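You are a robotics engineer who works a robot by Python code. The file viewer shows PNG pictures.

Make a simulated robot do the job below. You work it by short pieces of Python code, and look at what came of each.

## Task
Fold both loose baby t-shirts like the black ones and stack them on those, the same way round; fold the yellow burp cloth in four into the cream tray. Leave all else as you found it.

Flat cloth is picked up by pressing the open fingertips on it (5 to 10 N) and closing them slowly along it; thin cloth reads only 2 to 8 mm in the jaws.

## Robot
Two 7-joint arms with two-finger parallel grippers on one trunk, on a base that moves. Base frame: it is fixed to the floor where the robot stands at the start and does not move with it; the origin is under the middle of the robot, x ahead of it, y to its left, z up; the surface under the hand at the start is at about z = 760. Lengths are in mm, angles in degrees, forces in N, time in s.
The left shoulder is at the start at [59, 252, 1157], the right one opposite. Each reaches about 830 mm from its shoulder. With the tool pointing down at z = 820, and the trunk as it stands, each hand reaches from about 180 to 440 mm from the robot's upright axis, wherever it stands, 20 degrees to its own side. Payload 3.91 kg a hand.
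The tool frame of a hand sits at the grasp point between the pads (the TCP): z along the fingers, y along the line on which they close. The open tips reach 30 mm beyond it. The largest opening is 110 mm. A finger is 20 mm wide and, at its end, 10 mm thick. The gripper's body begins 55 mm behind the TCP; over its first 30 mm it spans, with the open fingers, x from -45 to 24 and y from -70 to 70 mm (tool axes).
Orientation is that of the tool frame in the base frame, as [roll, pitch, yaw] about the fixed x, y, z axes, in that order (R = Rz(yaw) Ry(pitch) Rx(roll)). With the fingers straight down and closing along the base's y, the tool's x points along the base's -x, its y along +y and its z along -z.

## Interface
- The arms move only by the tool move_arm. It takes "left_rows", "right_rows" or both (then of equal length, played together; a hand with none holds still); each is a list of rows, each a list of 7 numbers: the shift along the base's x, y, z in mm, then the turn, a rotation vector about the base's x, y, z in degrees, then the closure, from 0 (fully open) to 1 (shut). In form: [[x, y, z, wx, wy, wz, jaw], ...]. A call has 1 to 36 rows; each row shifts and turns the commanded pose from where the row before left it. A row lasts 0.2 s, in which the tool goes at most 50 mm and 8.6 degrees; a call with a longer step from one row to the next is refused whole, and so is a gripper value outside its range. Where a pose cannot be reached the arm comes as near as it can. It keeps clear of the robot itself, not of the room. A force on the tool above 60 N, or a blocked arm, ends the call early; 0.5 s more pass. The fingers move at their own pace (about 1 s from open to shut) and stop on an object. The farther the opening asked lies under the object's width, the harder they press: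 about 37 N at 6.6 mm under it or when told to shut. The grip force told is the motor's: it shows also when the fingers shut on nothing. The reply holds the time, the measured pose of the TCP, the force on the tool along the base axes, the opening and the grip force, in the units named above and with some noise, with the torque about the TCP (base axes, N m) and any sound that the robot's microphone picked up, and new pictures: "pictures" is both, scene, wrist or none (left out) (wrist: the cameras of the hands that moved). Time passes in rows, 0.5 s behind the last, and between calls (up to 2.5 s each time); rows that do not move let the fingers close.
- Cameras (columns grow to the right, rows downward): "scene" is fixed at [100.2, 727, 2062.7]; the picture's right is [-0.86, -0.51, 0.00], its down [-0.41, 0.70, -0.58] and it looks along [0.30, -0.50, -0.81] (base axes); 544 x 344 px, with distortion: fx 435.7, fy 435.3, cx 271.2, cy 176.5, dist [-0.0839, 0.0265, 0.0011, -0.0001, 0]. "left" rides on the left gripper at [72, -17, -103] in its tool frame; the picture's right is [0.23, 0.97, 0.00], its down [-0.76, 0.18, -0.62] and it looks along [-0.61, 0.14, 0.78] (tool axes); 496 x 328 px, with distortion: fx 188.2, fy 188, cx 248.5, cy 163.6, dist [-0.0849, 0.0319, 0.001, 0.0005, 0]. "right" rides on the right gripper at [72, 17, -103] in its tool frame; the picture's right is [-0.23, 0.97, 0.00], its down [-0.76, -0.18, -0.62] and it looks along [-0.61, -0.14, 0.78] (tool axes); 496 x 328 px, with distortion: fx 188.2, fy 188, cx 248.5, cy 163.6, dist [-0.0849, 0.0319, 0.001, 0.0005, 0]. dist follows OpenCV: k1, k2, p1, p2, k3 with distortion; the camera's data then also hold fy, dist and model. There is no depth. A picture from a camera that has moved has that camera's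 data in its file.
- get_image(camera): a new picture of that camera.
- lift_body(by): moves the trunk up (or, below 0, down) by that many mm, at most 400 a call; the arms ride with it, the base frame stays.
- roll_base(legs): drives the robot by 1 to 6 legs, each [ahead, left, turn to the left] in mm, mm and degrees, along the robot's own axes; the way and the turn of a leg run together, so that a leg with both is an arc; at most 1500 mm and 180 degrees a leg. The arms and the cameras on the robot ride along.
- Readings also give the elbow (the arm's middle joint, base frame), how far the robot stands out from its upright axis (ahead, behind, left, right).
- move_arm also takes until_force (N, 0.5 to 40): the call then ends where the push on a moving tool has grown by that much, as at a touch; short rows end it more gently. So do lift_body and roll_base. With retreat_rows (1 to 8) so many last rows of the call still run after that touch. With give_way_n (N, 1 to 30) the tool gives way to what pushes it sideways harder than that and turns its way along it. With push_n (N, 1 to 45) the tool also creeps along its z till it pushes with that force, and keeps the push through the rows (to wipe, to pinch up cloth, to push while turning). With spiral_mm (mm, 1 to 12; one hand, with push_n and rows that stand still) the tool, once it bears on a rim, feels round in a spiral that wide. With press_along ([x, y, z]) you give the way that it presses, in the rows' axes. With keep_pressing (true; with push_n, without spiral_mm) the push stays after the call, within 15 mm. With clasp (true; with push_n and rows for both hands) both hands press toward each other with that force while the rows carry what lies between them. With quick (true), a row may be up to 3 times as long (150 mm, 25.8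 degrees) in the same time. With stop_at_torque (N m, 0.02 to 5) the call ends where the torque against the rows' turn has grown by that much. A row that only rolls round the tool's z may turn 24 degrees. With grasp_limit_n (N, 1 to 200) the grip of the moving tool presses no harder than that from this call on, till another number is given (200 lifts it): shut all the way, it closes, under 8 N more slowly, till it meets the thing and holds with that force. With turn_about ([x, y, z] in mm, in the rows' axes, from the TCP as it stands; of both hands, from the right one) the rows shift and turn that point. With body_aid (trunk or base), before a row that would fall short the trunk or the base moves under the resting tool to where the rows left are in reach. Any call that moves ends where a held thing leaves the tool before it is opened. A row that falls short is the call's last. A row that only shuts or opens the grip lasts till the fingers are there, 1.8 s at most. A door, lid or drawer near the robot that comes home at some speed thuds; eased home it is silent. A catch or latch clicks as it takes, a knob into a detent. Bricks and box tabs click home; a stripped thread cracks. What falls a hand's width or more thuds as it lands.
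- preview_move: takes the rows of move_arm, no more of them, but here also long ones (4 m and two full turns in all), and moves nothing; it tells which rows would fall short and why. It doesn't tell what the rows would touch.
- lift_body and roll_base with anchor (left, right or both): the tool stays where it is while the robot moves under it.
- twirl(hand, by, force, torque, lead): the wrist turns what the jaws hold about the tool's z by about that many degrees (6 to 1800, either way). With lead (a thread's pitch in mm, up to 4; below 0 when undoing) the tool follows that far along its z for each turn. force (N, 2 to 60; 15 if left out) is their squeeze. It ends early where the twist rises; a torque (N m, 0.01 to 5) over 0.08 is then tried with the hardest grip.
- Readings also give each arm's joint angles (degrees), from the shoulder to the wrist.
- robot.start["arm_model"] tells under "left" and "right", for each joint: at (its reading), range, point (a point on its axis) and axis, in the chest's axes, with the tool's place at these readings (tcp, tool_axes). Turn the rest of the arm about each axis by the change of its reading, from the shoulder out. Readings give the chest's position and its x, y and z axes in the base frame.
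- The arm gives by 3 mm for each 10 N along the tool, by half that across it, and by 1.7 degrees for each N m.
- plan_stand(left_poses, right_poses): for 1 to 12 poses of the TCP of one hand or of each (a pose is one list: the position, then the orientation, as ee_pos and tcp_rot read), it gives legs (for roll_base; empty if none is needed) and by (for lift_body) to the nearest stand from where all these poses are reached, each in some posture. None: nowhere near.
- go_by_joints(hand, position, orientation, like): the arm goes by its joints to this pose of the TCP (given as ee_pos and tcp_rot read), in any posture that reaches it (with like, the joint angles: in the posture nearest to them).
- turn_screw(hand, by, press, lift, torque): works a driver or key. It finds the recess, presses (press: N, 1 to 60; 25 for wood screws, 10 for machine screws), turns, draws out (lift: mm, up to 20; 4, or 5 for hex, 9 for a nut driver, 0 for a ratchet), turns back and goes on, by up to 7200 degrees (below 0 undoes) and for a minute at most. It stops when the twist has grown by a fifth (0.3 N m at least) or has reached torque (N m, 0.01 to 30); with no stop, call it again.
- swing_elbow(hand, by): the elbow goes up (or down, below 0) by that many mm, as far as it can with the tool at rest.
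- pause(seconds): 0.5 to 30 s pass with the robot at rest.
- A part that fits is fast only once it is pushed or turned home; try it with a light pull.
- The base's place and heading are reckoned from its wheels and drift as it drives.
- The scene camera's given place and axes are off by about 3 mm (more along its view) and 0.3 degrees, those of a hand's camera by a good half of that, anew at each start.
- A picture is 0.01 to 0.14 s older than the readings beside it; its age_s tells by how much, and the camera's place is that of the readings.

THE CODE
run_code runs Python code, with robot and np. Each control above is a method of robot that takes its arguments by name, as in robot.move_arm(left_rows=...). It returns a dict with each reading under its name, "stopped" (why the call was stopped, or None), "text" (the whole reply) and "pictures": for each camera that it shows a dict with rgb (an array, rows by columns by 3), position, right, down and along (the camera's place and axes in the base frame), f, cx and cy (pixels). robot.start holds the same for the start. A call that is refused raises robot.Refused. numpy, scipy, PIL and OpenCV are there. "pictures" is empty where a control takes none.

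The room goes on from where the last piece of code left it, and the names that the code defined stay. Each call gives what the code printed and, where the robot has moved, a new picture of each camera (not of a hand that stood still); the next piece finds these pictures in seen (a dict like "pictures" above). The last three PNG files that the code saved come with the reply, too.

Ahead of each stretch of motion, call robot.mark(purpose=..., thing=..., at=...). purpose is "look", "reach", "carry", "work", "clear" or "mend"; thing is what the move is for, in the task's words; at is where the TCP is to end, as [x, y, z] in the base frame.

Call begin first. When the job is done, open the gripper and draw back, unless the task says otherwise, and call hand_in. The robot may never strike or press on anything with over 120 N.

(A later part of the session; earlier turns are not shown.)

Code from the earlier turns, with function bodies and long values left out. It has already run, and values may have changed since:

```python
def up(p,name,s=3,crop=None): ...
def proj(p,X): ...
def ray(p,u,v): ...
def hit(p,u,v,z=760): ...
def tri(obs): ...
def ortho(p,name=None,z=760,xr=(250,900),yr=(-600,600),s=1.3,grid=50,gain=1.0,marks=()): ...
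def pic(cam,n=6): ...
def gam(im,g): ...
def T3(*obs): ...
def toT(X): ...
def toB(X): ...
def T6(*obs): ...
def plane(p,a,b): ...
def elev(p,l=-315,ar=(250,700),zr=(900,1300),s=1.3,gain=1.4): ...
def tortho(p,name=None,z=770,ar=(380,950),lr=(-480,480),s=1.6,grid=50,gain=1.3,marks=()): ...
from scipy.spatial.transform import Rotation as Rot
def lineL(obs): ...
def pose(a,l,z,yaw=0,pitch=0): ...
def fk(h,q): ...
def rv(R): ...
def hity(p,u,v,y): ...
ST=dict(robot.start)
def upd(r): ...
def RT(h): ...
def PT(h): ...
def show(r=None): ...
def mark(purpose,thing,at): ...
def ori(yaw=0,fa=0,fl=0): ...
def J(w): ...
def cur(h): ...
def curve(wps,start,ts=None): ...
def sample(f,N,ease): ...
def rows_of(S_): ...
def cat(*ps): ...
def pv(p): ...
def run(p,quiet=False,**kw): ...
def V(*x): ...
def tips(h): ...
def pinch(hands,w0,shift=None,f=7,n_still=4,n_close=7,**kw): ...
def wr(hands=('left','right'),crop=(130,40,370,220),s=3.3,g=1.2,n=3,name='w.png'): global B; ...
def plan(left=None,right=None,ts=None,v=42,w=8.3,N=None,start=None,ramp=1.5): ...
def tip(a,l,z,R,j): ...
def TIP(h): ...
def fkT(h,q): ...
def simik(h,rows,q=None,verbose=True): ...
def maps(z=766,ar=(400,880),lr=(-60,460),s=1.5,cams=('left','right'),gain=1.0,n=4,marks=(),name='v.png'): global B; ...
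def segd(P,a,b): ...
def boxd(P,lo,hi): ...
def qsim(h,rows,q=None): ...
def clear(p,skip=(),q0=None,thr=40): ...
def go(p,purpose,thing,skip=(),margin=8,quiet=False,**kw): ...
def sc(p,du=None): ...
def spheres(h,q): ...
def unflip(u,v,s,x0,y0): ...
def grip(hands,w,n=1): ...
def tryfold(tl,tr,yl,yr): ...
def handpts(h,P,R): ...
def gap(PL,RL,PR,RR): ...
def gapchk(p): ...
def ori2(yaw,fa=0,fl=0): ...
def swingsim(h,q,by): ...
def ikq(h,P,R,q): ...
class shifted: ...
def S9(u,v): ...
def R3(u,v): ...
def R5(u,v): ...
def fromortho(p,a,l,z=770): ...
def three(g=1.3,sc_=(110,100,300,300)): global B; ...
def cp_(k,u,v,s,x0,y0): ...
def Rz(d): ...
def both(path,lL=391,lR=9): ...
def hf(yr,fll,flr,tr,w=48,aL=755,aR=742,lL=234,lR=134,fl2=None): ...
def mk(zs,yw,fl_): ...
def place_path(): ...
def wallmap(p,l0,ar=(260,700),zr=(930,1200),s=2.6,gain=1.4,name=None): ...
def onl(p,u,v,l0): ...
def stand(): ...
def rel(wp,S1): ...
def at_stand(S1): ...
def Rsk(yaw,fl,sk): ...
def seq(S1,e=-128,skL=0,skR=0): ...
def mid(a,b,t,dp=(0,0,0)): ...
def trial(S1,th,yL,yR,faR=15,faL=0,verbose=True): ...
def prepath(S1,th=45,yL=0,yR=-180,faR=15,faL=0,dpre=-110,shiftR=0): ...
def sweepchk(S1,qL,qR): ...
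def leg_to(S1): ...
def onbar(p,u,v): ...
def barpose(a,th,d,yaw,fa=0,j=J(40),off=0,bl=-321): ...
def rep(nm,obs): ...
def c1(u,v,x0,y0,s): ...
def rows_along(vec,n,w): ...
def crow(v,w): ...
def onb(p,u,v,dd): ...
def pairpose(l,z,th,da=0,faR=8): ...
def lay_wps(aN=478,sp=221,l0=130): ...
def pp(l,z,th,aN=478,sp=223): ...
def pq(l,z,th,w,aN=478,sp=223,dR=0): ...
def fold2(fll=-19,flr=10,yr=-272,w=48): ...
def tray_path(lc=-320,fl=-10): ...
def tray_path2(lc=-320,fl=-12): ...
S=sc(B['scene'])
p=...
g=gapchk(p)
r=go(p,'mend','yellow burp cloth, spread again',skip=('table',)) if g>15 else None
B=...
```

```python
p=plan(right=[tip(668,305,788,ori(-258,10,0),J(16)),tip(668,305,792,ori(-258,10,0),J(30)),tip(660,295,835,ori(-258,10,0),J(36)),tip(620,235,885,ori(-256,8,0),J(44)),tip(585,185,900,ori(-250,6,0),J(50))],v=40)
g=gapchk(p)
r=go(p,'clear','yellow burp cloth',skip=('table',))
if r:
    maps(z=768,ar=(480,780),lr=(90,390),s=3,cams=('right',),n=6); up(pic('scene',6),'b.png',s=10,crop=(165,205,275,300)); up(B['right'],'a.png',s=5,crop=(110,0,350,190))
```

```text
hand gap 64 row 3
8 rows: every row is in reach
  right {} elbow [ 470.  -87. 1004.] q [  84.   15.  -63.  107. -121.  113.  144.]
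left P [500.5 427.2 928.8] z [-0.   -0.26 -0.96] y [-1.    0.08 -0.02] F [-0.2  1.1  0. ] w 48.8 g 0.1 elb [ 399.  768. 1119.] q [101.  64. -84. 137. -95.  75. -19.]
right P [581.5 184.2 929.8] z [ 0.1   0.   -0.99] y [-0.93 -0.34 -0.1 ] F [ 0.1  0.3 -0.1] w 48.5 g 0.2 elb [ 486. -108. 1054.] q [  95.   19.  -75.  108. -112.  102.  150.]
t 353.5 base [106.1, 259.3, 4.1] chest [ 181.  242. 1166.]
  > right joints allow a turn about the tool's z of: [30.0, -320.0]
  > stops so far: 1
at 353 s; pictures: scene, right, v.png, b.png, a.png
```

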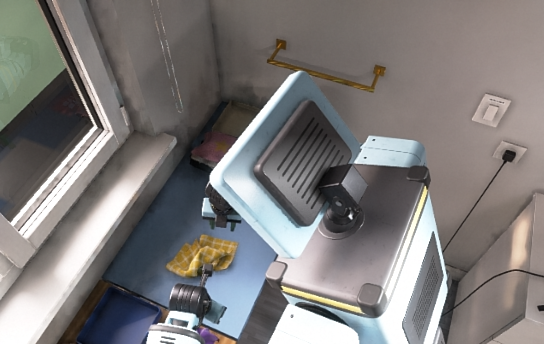

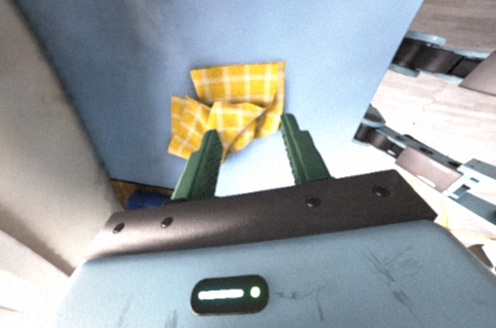

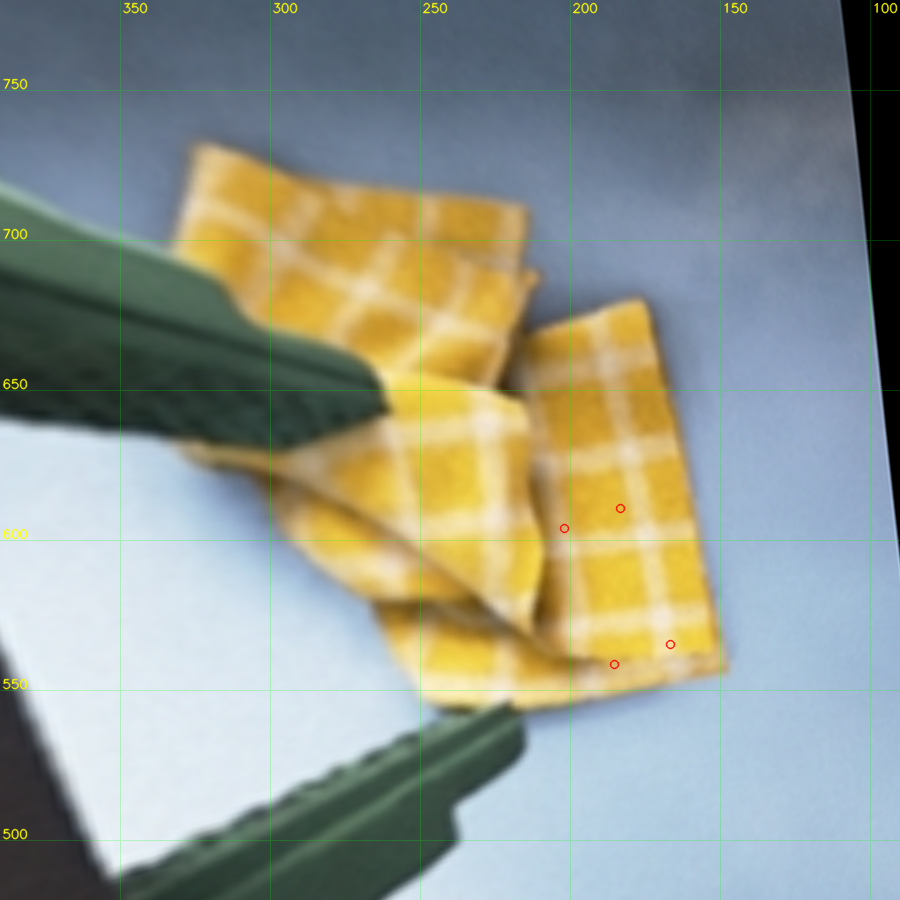

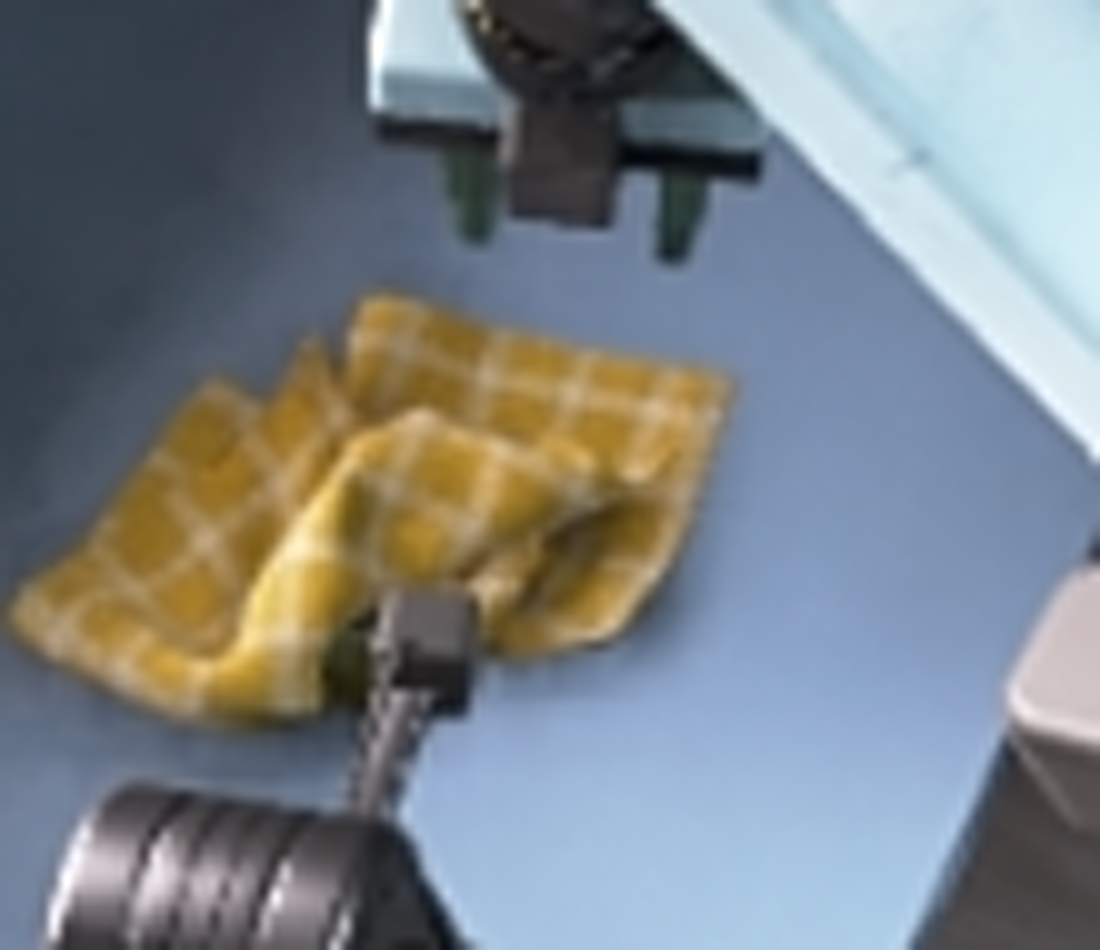

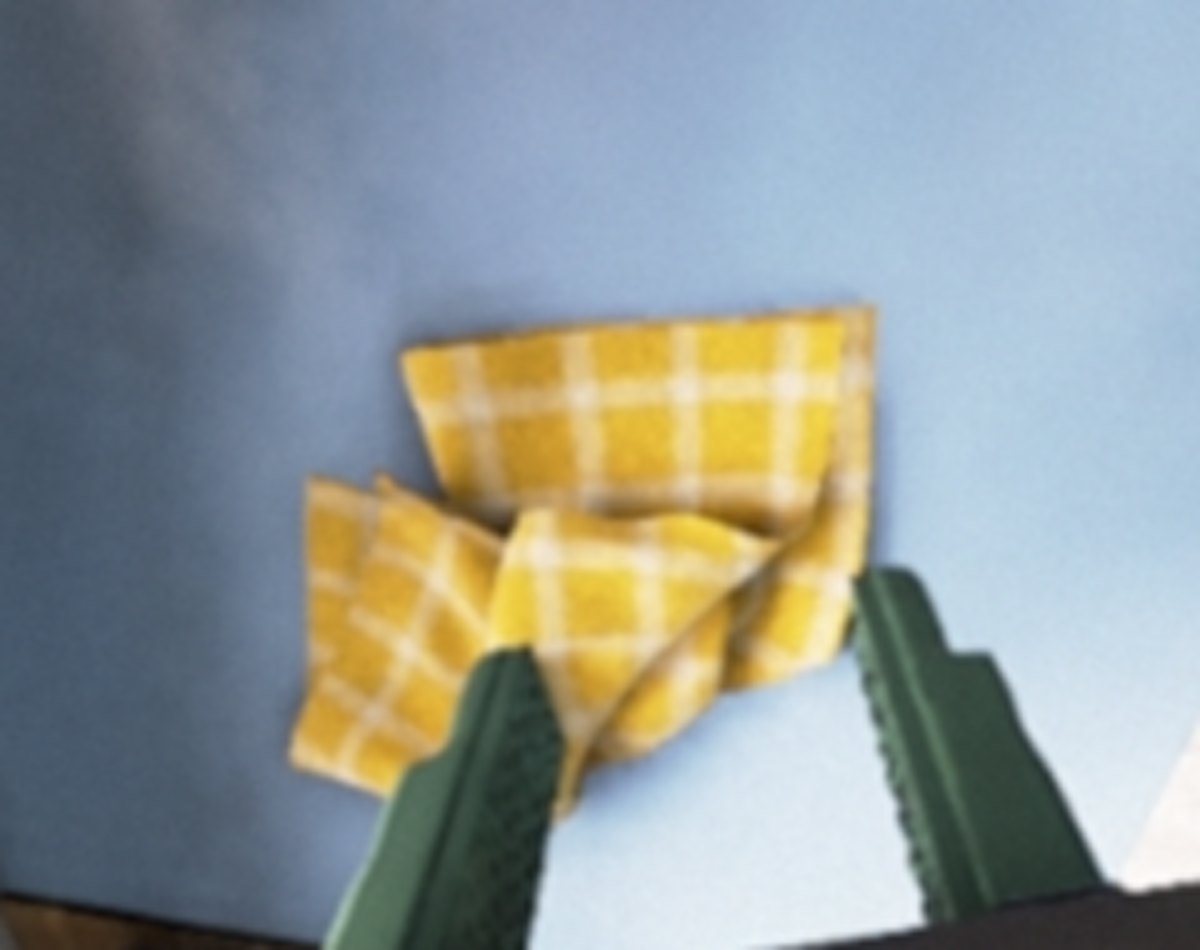

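```python
p=plan(left=[tip(590,385,880,ori(55,0,-10),J(40)),tip(680,300,850,ori(18,-6,0),J(34)),tip(708,232,812,ori(-8,-10,4),J(32))],
       right=[tip(565,180,860,ori(-255,8,0),J(30)),tip(553,180,830,ori(-258,9,0),J(10)),tip(558,188,800,ori(-260,10,0),1)])
g=gapchk(p)
r=go(p,'mend','yellow burp cloth, two neighbouring corners',skip=('table',)) if g>12 else None
if r:
    maps(z=762,ar=(510,770),lr=(110,330),s=3.6,n=6)
```

```text
hand gap 33 row 9
13 rows: every row is in reach
  left {} elbow [ 536.  435. 1087.] q [ 103.   -1.  -93.   46.  -91.   89. -137.]
  right {} elbow [ 459. -114.  997.] q [  84.   20.  -83.  110. -128.   95.  163.]
left P [713.  230.2 841.3] z [-0.17  0.07 -0.98] y [0.15 0.99 0.04] F [0.3 0.4 0.3] w 34.0 g 0.0 elb [ 535.  436. 1086.] q [ 102.   -1.  -93.   46.  -92.   89. -137.]
right P [552.5 188.  829.4] z [ 0.18 -0.   -0.98] y [-0.97 -0.17 -0.17] F [-0.2 -0.1  0.1] w 0.0 g 28.6 elb [ 457. -113.  995.] q [  84.   20.  -82.  110. -129.   96.  162.]
t 356.5 base [106.1, 259.3, 4.1] chest [ 181.  242. 1166.]
  > left joints allow a turn about the tool's z of: [30.0, -310.0]
  > right joints allow a turn about the tool's z of: [30.0, -360.0]
  > stops so far: 1
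at 356 s; pictures: scene, right, left, v.png
```

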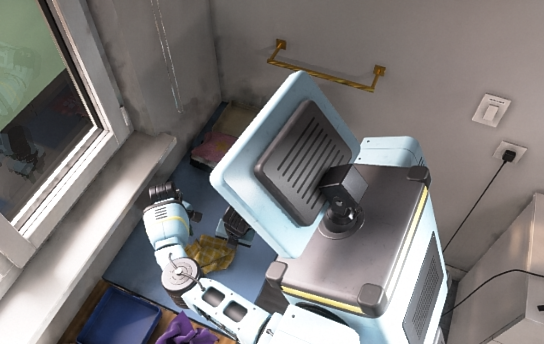

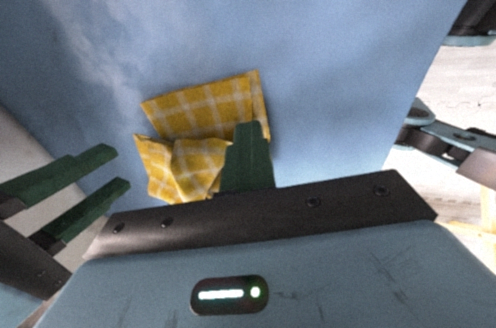

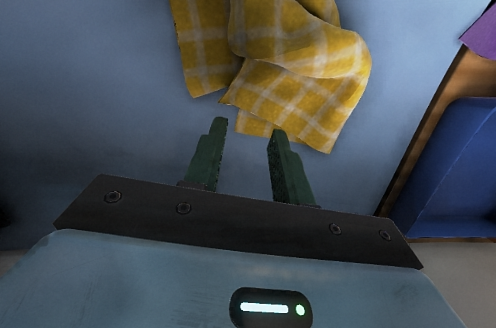

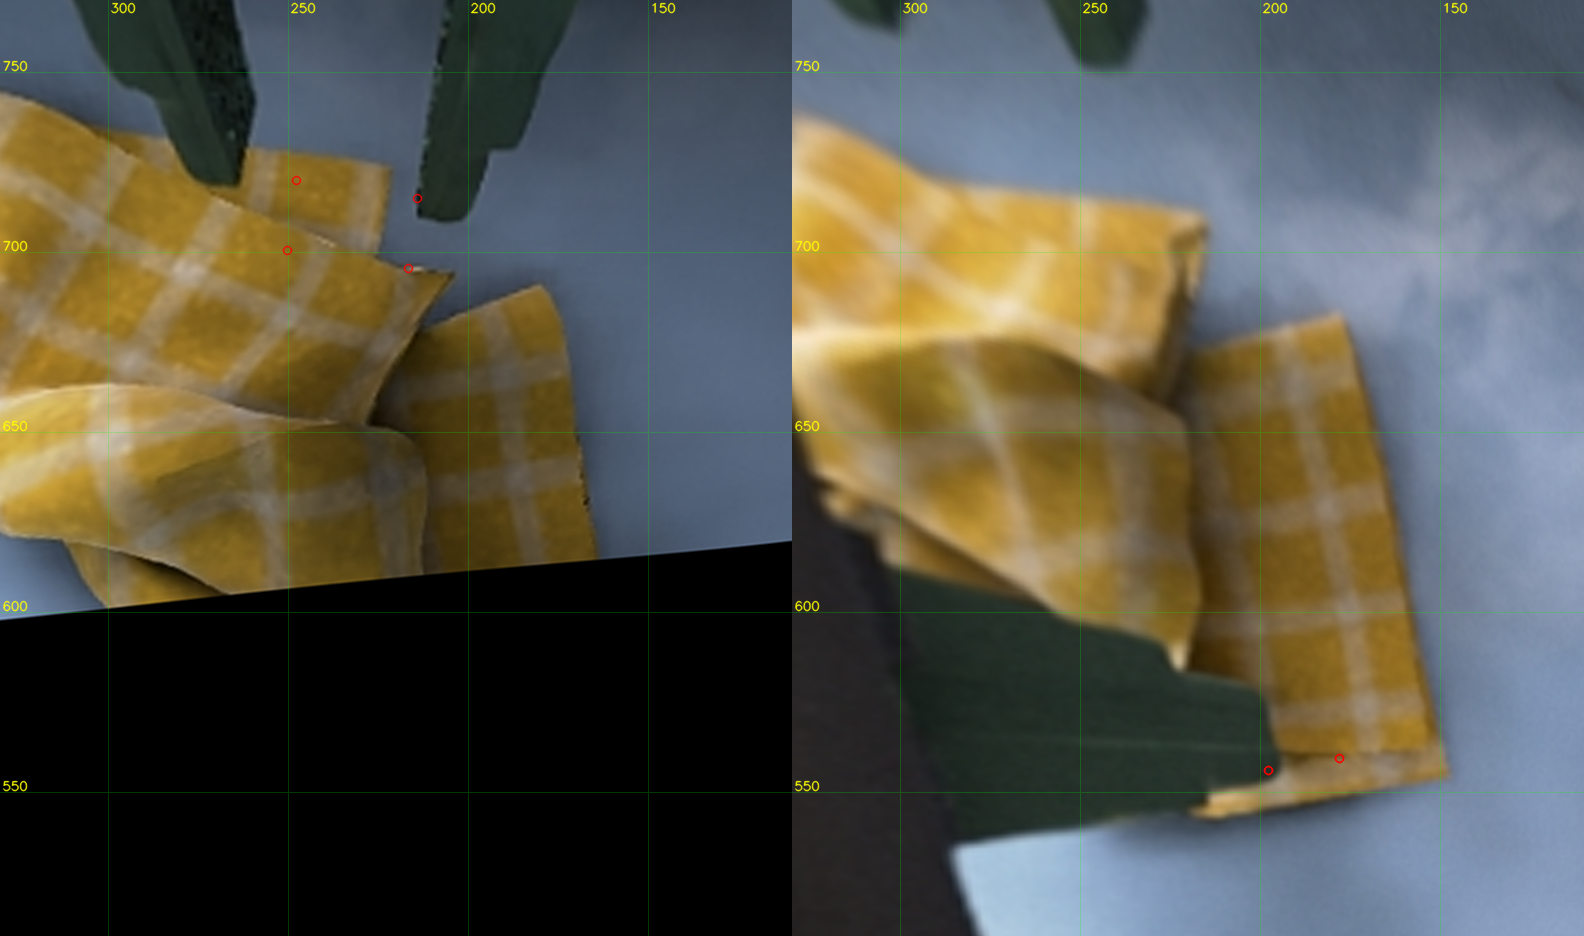

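```python
Ra=ori(-267,10,0)
p=plan(right=[tip(560.5,187,768,Ra,1)],v=20); gapchk(p)
r=go(p,'mend','yellow burp cloth, free the near corner',skip=('table',),quiet=True)
if r:
    n=6; rows=[[0,0,0,0,0,0,1.]]*4
    rot=toB(V(0,7.,0))/n; s=toB(V(26.5,1.3,0))/n
    rows+=[[float(s[0]),float(s[1]),0,float(rot[0]),float(rot[1]),0,J(46*(i+1)/n)] for i in range(n)]
    r=run({'right_rows':rows},push_n=4)
    maps(z=762,ar=(510,770),lr=(110,330),s=3.6,n=4,cams=('right',))
```

```text
hand gap 42 row 1
2 rows: every row is in reach
  right {} elbow [ 447. -112.  978.] q [  80.   20.  -83.  107. -132.   92.  167.]
left P [713.1 230.2 841.5] z [-0.17  0.07 -0.98] y [0.15 0.99 0.04] F [ 0.5  0.3 -0.1] w 34.0 g 0.1 elb [ 535.  435. 1086.] q [ 102.   -1.  -93.   46.  -92.   89. -137.]
right P [582.  188.9 789.1] z [ 0.04 -0.   -1.  ] y [-1.   -0.05 -0.04] F [-0.9 -0.1  2.7] w 45.5 g 0.1 elb [455. -96. 985.] q [  82.   17.  -81.   96. -124.   91.  159.]
t 359.7 base [106.1, 259.3, 4.1] chest [ 180.  242. 1167.]
  > right joints allow a turn about the tool's z of: [40.0, -340.0]
  > stops so far: 1
at 360 s; pictures: scene, right, v.png
```

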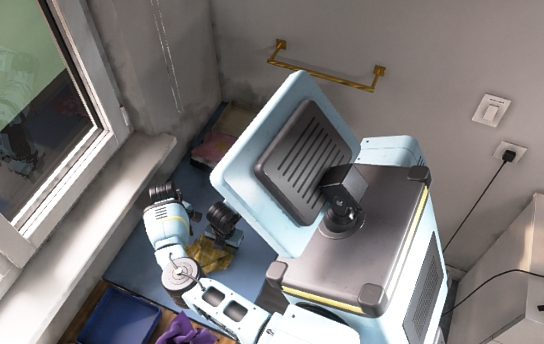

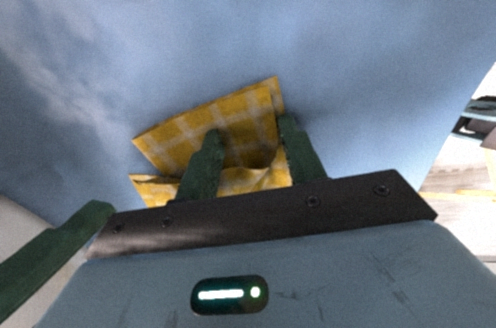

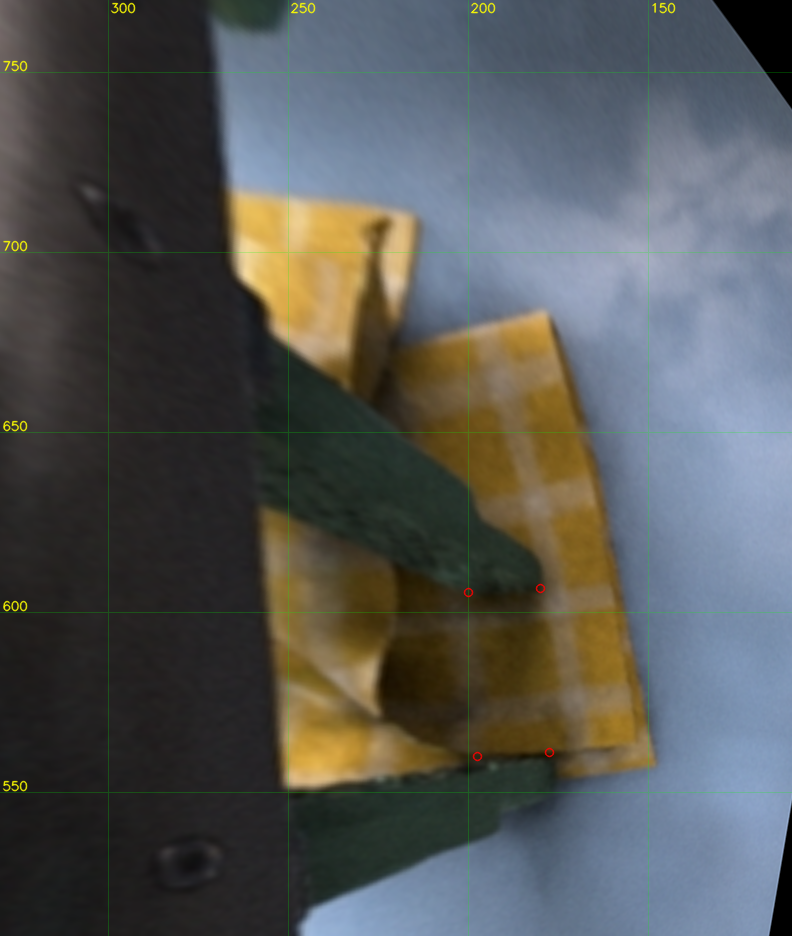

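```python
import inspect
three()
show()
```

```text
left P [713.1 230.2 841.5] z [-0.17  0.07 -0.98] y [0.15 0.99 0.04] F [ 0.5  0.3 -0.1] w 34.0 g 0.1 elb [ 535.  435. 1086.] q [ 102.   -1.  -93.   46.  -92.   89. -137.]
right P [582.  188.9 789.1] z [ 0.04 -0.   -1.  ] y [-1.   -0.05 -0.04] F [-0.9 -0.1  2.7] w 45.5 g 0.1 elb [455. -96. 985.] q [  82.   17.  -81.   96. -124.   91.  159.]
t 359.7 base [106.1, 259.3, 4.1] chest [ 180.  242. 1167.]
at 360 s; pictures: l.png, r.png, s.png
```

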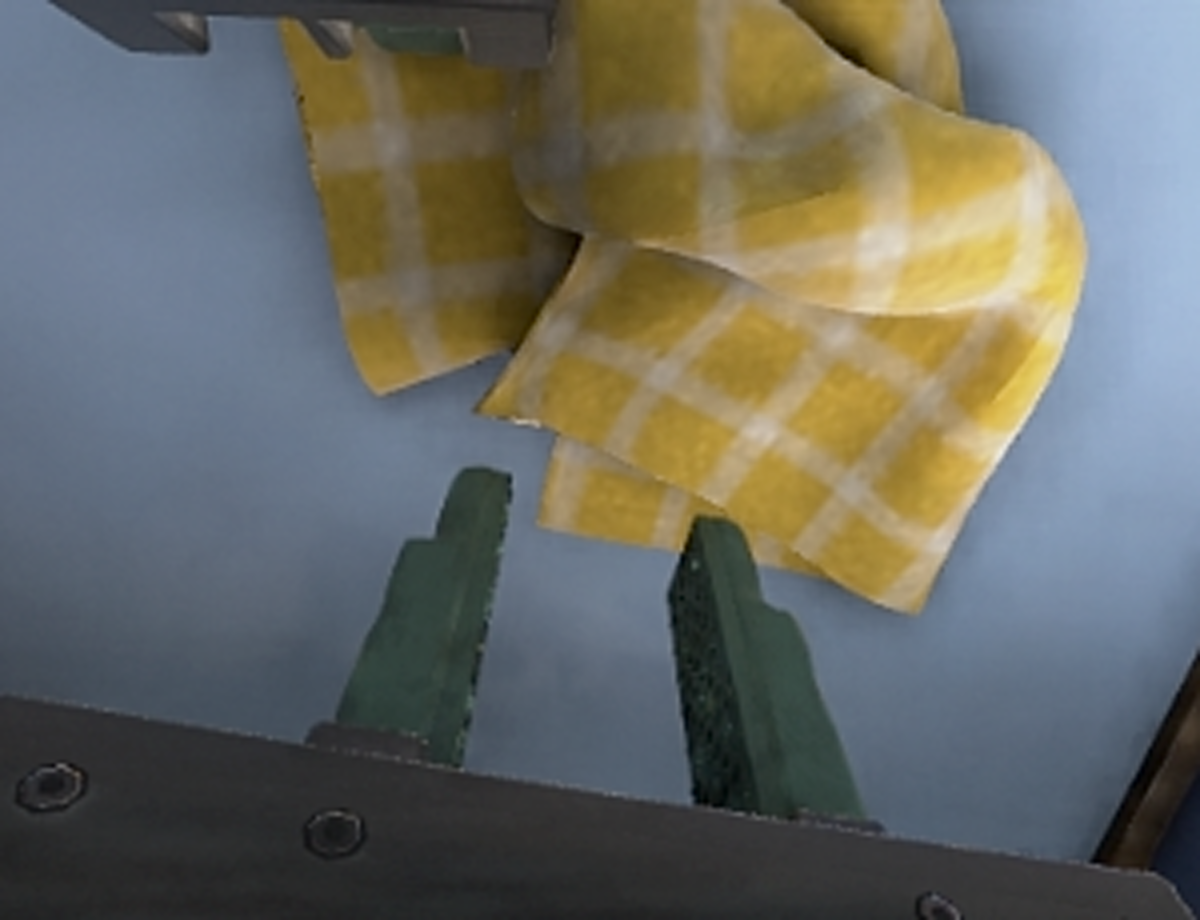

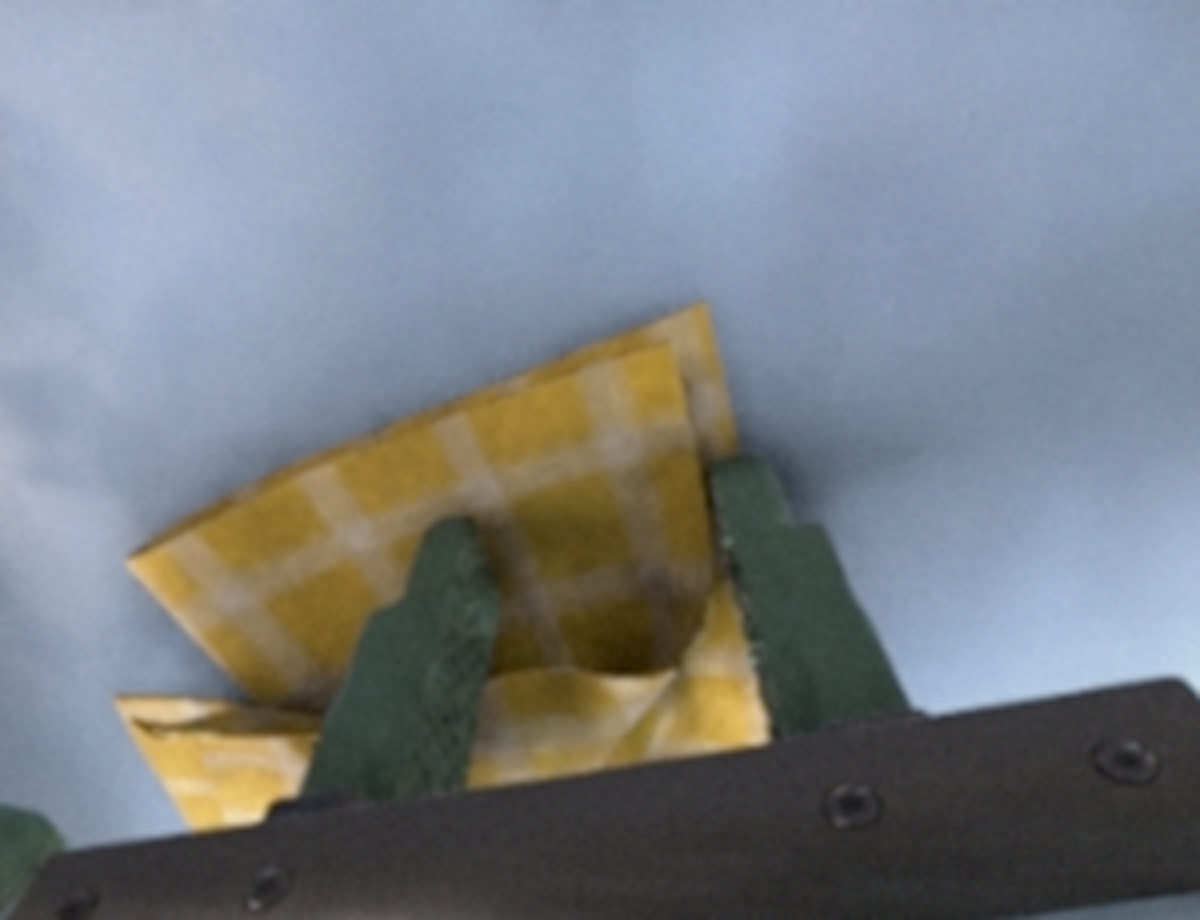

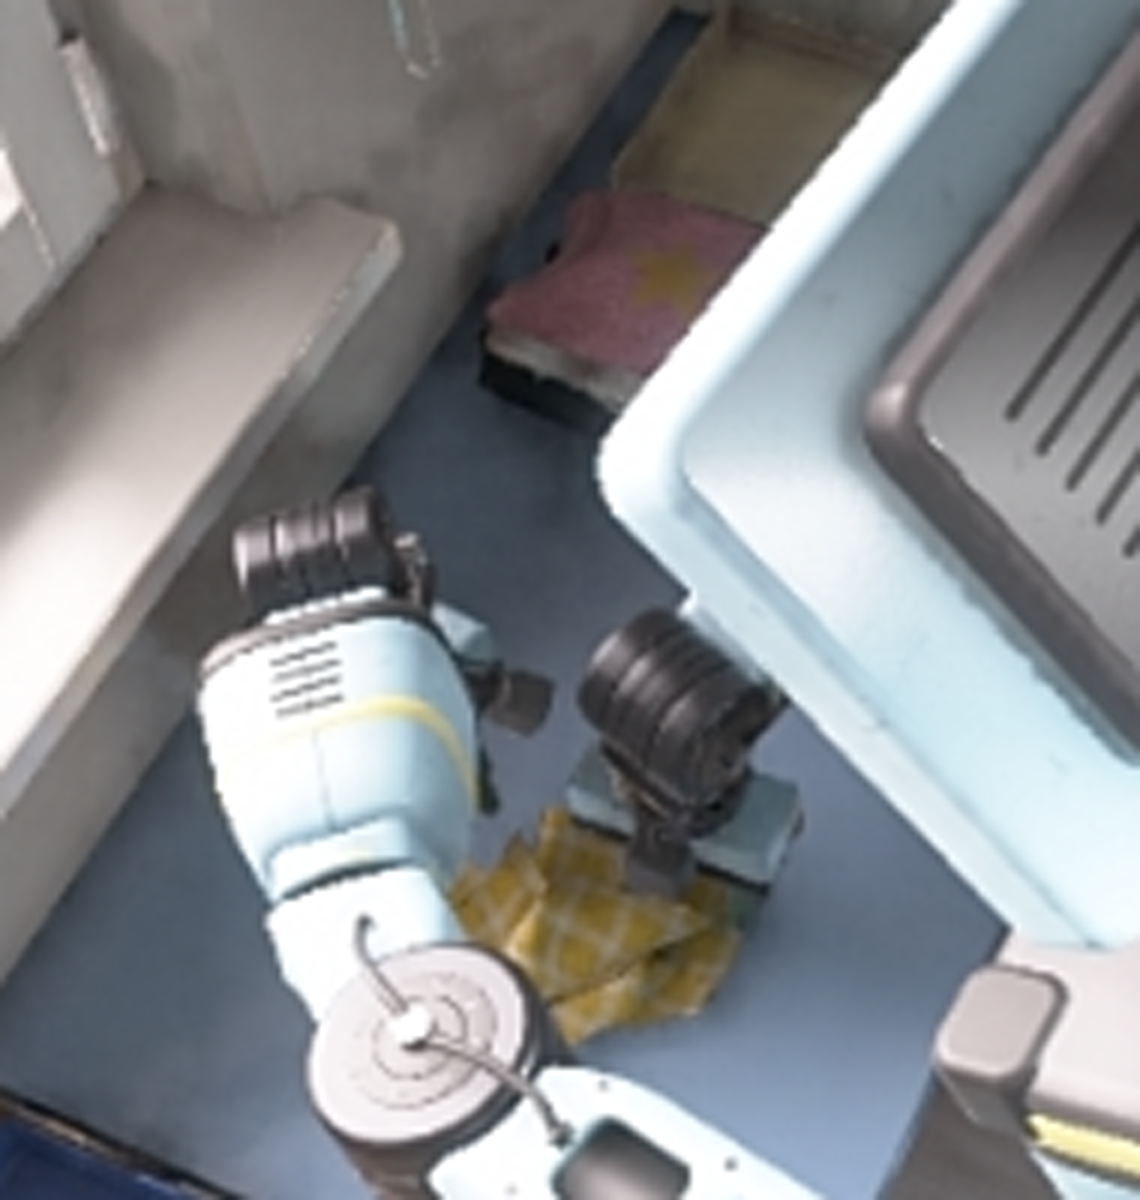

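```python
maps(z=763,ar=(500,780),lr=(110,370),s=3.2,cams=('left','right'))
print(np.round(tips('right'),1)); print(np.round(tips('left'),1))
up(gam(B['right']['rgb'],1.2),'r.png',8,crop=(220,60,350,200))
```

```text
[[605.5 200.1 760.1]
 [606.5 180.1 760.2]
 [560.1 197.6 758.1]
 [561.2 177.6 758.2]]
[[715.3 214.1 809.5]
 [695.8 216.8 813.1]
 [720.2 247.7 811. ]
 [700.7 250.4 814.5]]
at 360 s; pictures: v.png, r.png
```

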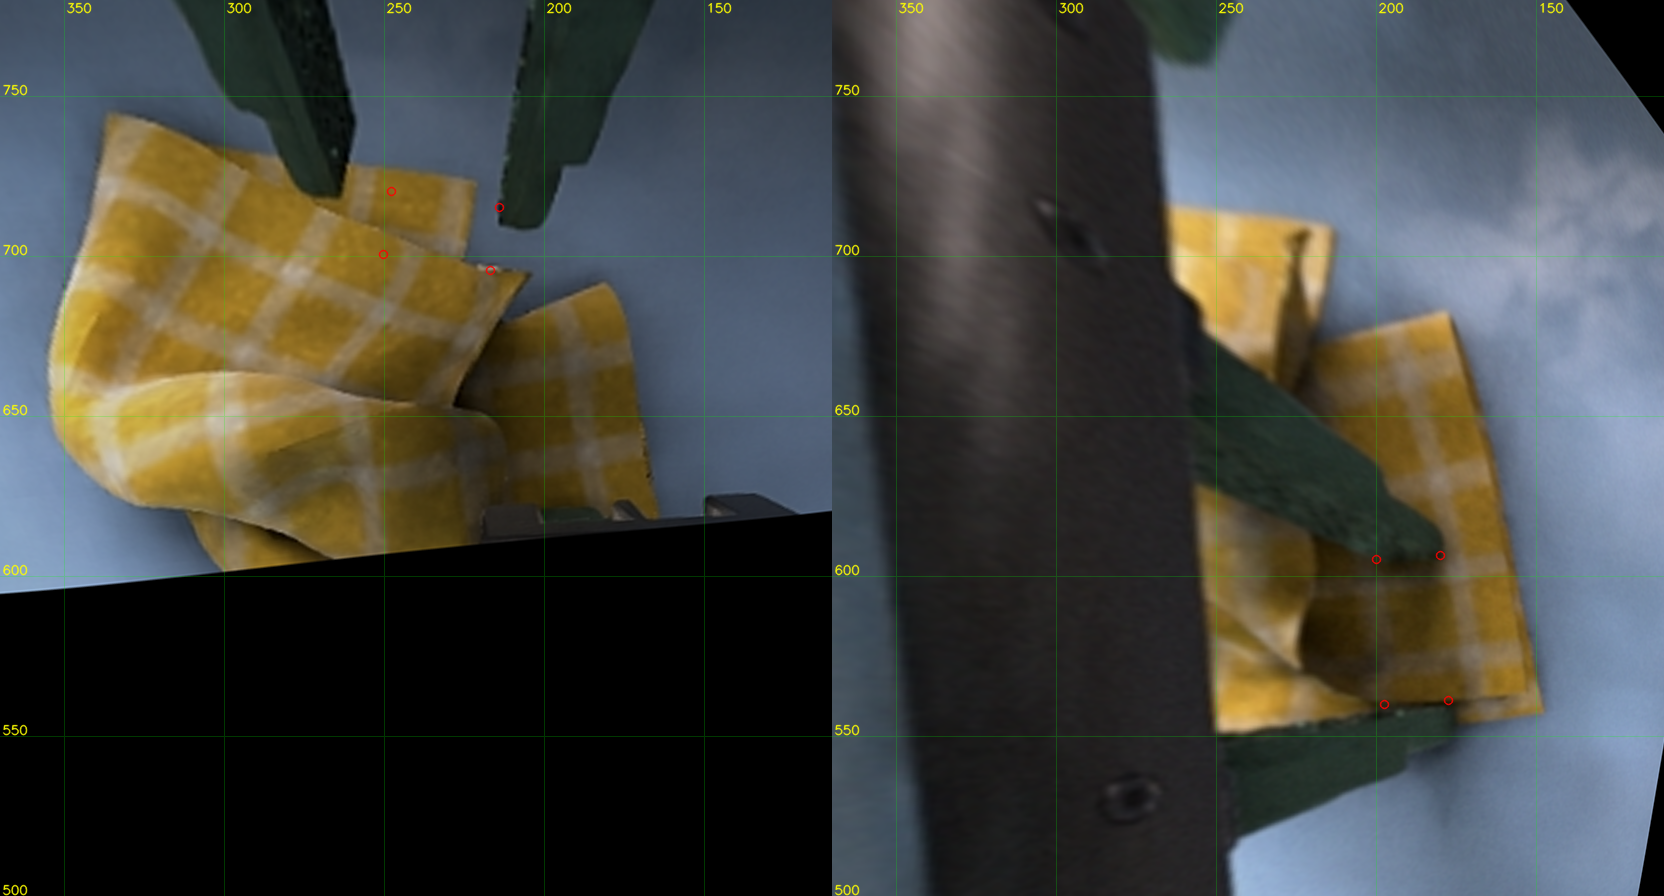

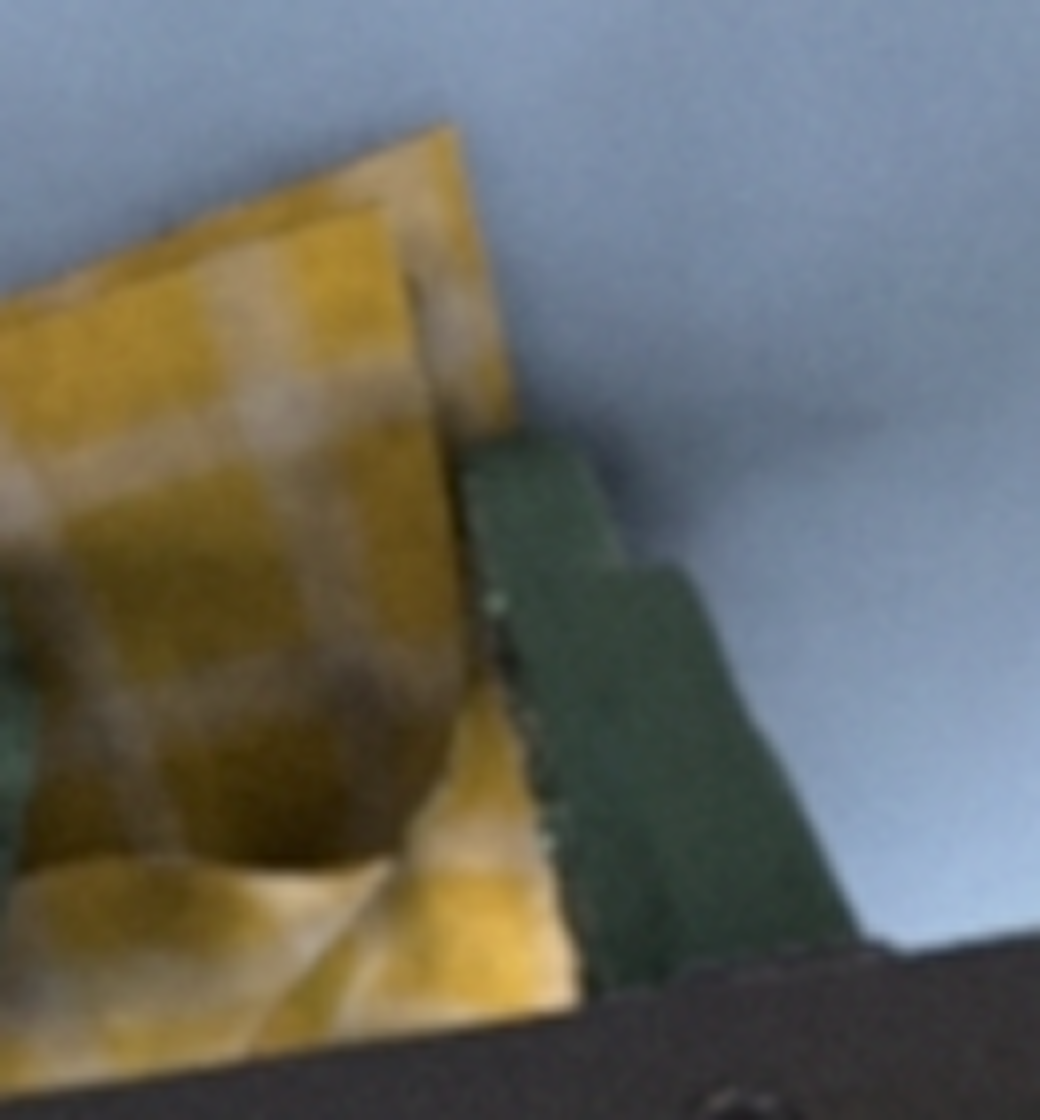

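```python
R=RT('right'); print('tilt of y', np.degrees(np.arcsin(R[2,1])), 'x', np.degrees(np.arcsin(R[2,0])), [k for k in ST if 'torque' in k], toT(ST['right_torque']) if 'right_torque' in ST else None)
# turn about the near fingertip so that the far finger comes down
piv=PT('right')+R@V(0,45.5/2+4,30)
ang=2.3
dR=Rot.from_rotvec([0,ang,0],degrees=True)
Rn=dR.as_matrix()@R; Pn=piv+dR.apply(PT('right')-piv)
print('new y',Rn[:,1].round(3),'shift',(Pn-PT('right')).round(2))
s=toB(Pn-PT('right')); w=toB(V(0,ang,0))
rows=[[float(s[0]),float(s[1]),float(s[2]),float(w[0]),float(w[1]),float(w[2]),J(45.5)]]
rows+=[[0,0,0,0,0,0,J(45.5)] for _ in range(3)]
u=-R[:,1].copy(); u[2]=0; u/=np.linalg.norm(u)
n=6
for i in range(n): rows.append(crow(u*(36/2/n),45.5+36*(i+1)/n))
mark('mend','yellow burp cloth',PT('right')+u*18)
r=run({'right_rows':rows},push_n=6)
maps(z=762,ar=(500,780),lr=(110,370),s=3.2,cams=('left','right'))
print(np.round(tips('right'),1))
```

```text
tilt of y -2.4999847594714026 x 0.20000000000000015 ['left_wrist_torque', 'right_wrist_torque'] None
new y [-0.999 -0.054 -0.004] shift [ 1.23  0.   -1.04]
left P [712.6 229.8 842. ] z [-0.17  0.07 -0.98] y [0.15 0.99 0.04] F [ 0.1  0.3 -0.1] w 34.0 g 0.1 elb [ 536.  437. 1086.] q [ 102.   -1.  -92.   46.  -92.   89. -137.]
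right P [597.5 189.3 788.4] z [ 0.01  0.   -1.  ] y [-1.   -0.05 -0.01] F [-1.   0.5  5. ] w 75.8 g 0.0 elb [ 515.  -12. 1199.] q [ 126.    0. -138.   91.  -75.   42.  163.]
t 363.5 base [106.1, 259.2, 4.1] chest [ 181.  242. 1166.]
  > right hand out of reach, approached as far as the arm can: row 9 (row 9: the arm would meet the robot's body; short by 2.0 mm and 0.0 degrees)
  > right joints allow a turn about the tool's z of: [0.0, -330.0]
  > stops so far: 1
[[635.  201.5 758.7]
 [636.1 181.5 758.6]
 [559.3 197.4 758.2]
 [560.4 177.4 758.1]]
at 364 s; pictures: scene, right, v.png
```

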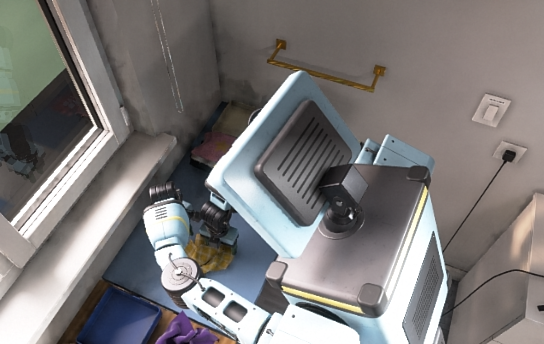

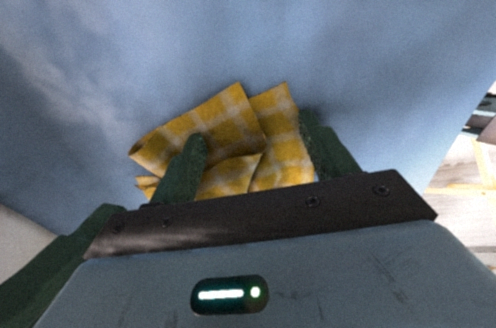

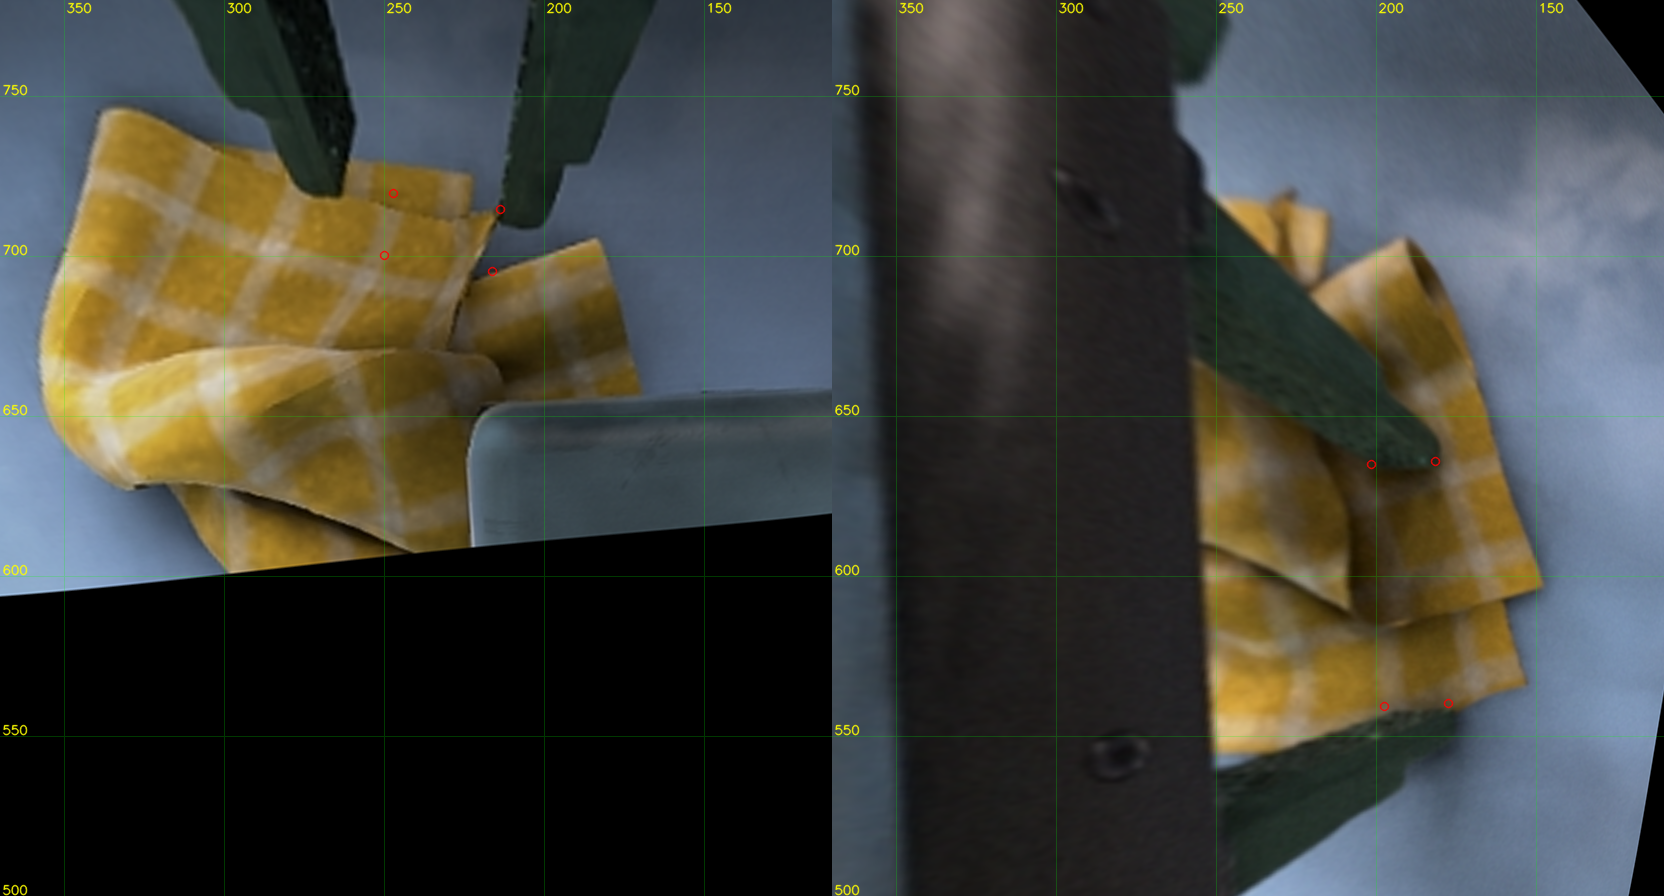

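```python
cl=toT(B['left']['position']); cr=toT(B['right']['position']); print(cl.round(),cr.round())
for z in (762,770,778,785,792):
    pl=cl+(V(715,214,762)-cl)*(z-cl[2])/(762-cl[2]); pr=cr+(V(721,226,762)-cr)*(z-cr[2])/(762-cr[2])
    print(z,pl.round(),pr.round(),(pl-pr).round())
print(toT(ST['right_wrist_torque']),toT(ST['left_wrist_torque']))
def orit(yaw,az,t,az2=0,t2=0):
    # fingers pointing toward azimuth az by t degrees (plus a second lean)
    v=t*V(np.cos(np.radians(az)),np.sin(np.radians(az)),0)+t2*V(np.cos(np.radians(az2)),np.sin(np.radians(az2)),0)
    return ori(yaw,v[0],v[1])
RA=orit(-255.4,14.6,4); RB=orit(-7,83,4,-7,-3)
print(RA[:,1].round(3),RB[:,1].round(3))
Rw=[tip(594,187,778,orit(-264,14,1),J(66)),tip(578,175,782,orit(-258,14.6,3),J(42)),tip(570.7,170.8,769,RA,J(32))]
Lw=[tip(733,229,800,orit(-7,83,4,-7,-3),J(33)),tip(737,229,772,RB,J(32)),tip(715,232,765,RB,J(32))]
p=plan(left=Lw,right=Rw,v=14)
pv(p); clear(p,('table',)); gapchk(p)
```

```text
[657. 215. 956.] [584. 115. 891.]
762 [715. 214. 762.] [721. 226. 762.] [ -6. -12.   0.]
770 [713. 214. 770.] [713. 219. 770.] [ 0. -5.  0.]
778 [710. 214. 778.] [704. 212. 778.] [6. 2. 0.]
785 [708. 214. 785.] [697. 206. 785.] [12.  8.  0.]
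792 [706. 214. 792.] [689. 200. 792.] [17. 14.  0.]
[ 0.04626144  0.04427052 -0.02      ] [-0.05815037  0.01784754  0.        ]
[-0.965 -0.251 -0.07 ] [0.123 0.99  0.07 ]
7 rows: every row is in reach
  left {} elbow [ 532.  442. 1066.] q [  99.   -0.  -96.   50.  -98.   80. -132.]
  right {} elbow [ 510.  -21. 1229.] q [ 131.    2. -142.  103.  -86.   36.  165.]
  hand gap -7 row 1
at 364 s; pictures: scene
```

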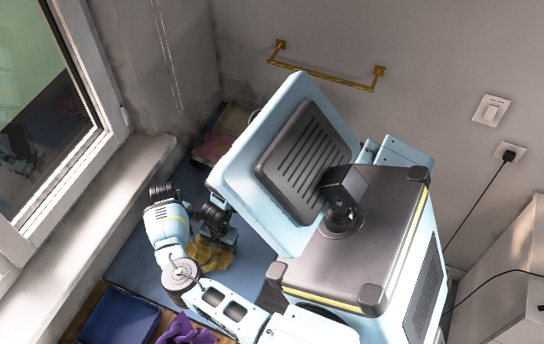

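```python
def gaps(p):
    PL,RL,PR,RR=PT('left'),RT('left'),PT('right'),RT('right');n=len(next(iter(p.values())));out=[gap(PL,RL,PR,RR)]
    for i in range(n):
        if 'left_rows' in p: r=p['left_rows'][i];PL=PL+toT(r[:3]);RL=Rot.from_rotvec(toT(r[3:6]),degrees=True).as_matrix()@RL
        if 'right_rows' in p: r=p['right_rows'][i];PR=PR+toT(r[:3]);RR=Rot.from_rotvec(toT(r[3:6]),degrees=True).as_matrix()@RR
        out.append(gap(PL,RL,PR,RR))
    print(out)
gaps(p)
print([ (j['range']) for j in robot.start['arm_model']['right']['joints']] if 'joints' in robot.start['arm_model']['right'] else robot.start['arm_model']['right'].keys())
```

```text
[(-10, 2, 0), (-7, 2, 0), (6, 2, 1), (-2, 2, 5), (0, 2, 5), (8, 2, 5), (0, 2, 5), (-3, 2, 5)]
dict_keys(['at', 'range', 'point', 'axis', 'slides', 'tcp', 'tool_axes'])
at 364 s; pictures: none, as the robot has not moved
```

```python
RA=orit(-255.4,14.6,4,104.6,6); RB=orit(-11,79,4,-11,-6)
Rw=[tip(592,187,779,orit(-264,14,2,104,2),J(66)),tip(578,176,783,orit(-258,14.6,3,104,5),J(42)),tip(570.5,172,770,RA,J(32))]
Lw=[tip(733,229,803,orit(-9,83,4,-7,-7),J(33)),tip(738,228,773,RB,J(32)),tip(714,232,766,RB,J(32))]
p=plan(left=Lw,right=Rw,v=14); gaps(p)
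r=go(p,'mend','yellow burp cloth',skip=('table',))
maps(z=761,ar=(500,780),lr=(110,370),s=3.2,cams=('left','right'))
wr()
```

```text
[(-10, 2, 0), (-5, 2, 0), (12, 2, 0), (11, 2, 5), (8, 2, 5), (11, 2, 5), (13, 2, 5), (7, 2, 5), (5, 2, 5)]
8 rows: every row is in reach
  left {'sill': (28, 'wrist', 5)} elbow [ 529.  429. 1066.] q [  99.   -2.  -96.   45.  -97.   83. -139.]
  right {} elbow [ 510.  -49. 1222.] q [ 130.    6. -141.  104.  -86.   33.  161.]
left P [716.8 229.3 794.6] z [-0.09  0.08 -0.99] y [0.19 0.98 0.07] F [0.6 0.6 0.3] w 31.1 g 0.0 elb [ 528.  429. 1065.] q [  99.   -2.  -96.   44.  -96.   82. -139.]
right P [568.9 168.1 797.7] z [ 0.05  0.12 -0.99] y [-0.97 -0.25 -0.07] F [-0.  -0.2 -0.1] w 32.9 g 0.0 elb [ 509.  -81. 1189.] q [ 123.   12. -132.  104.  -94.   42.  162.]
t 365.7 base [106.1, 259.3, 4.1] chest [ 181.  242. 1167.]
  > left joints allow a turn about the tool's z of: [30.0, -310.0]
  > right joints allow a turn about the tool's z of: [10.0, -330.0]
  > stops so far: 1
at 366 s; pictures: scene, right, left, v.png, w.png
```

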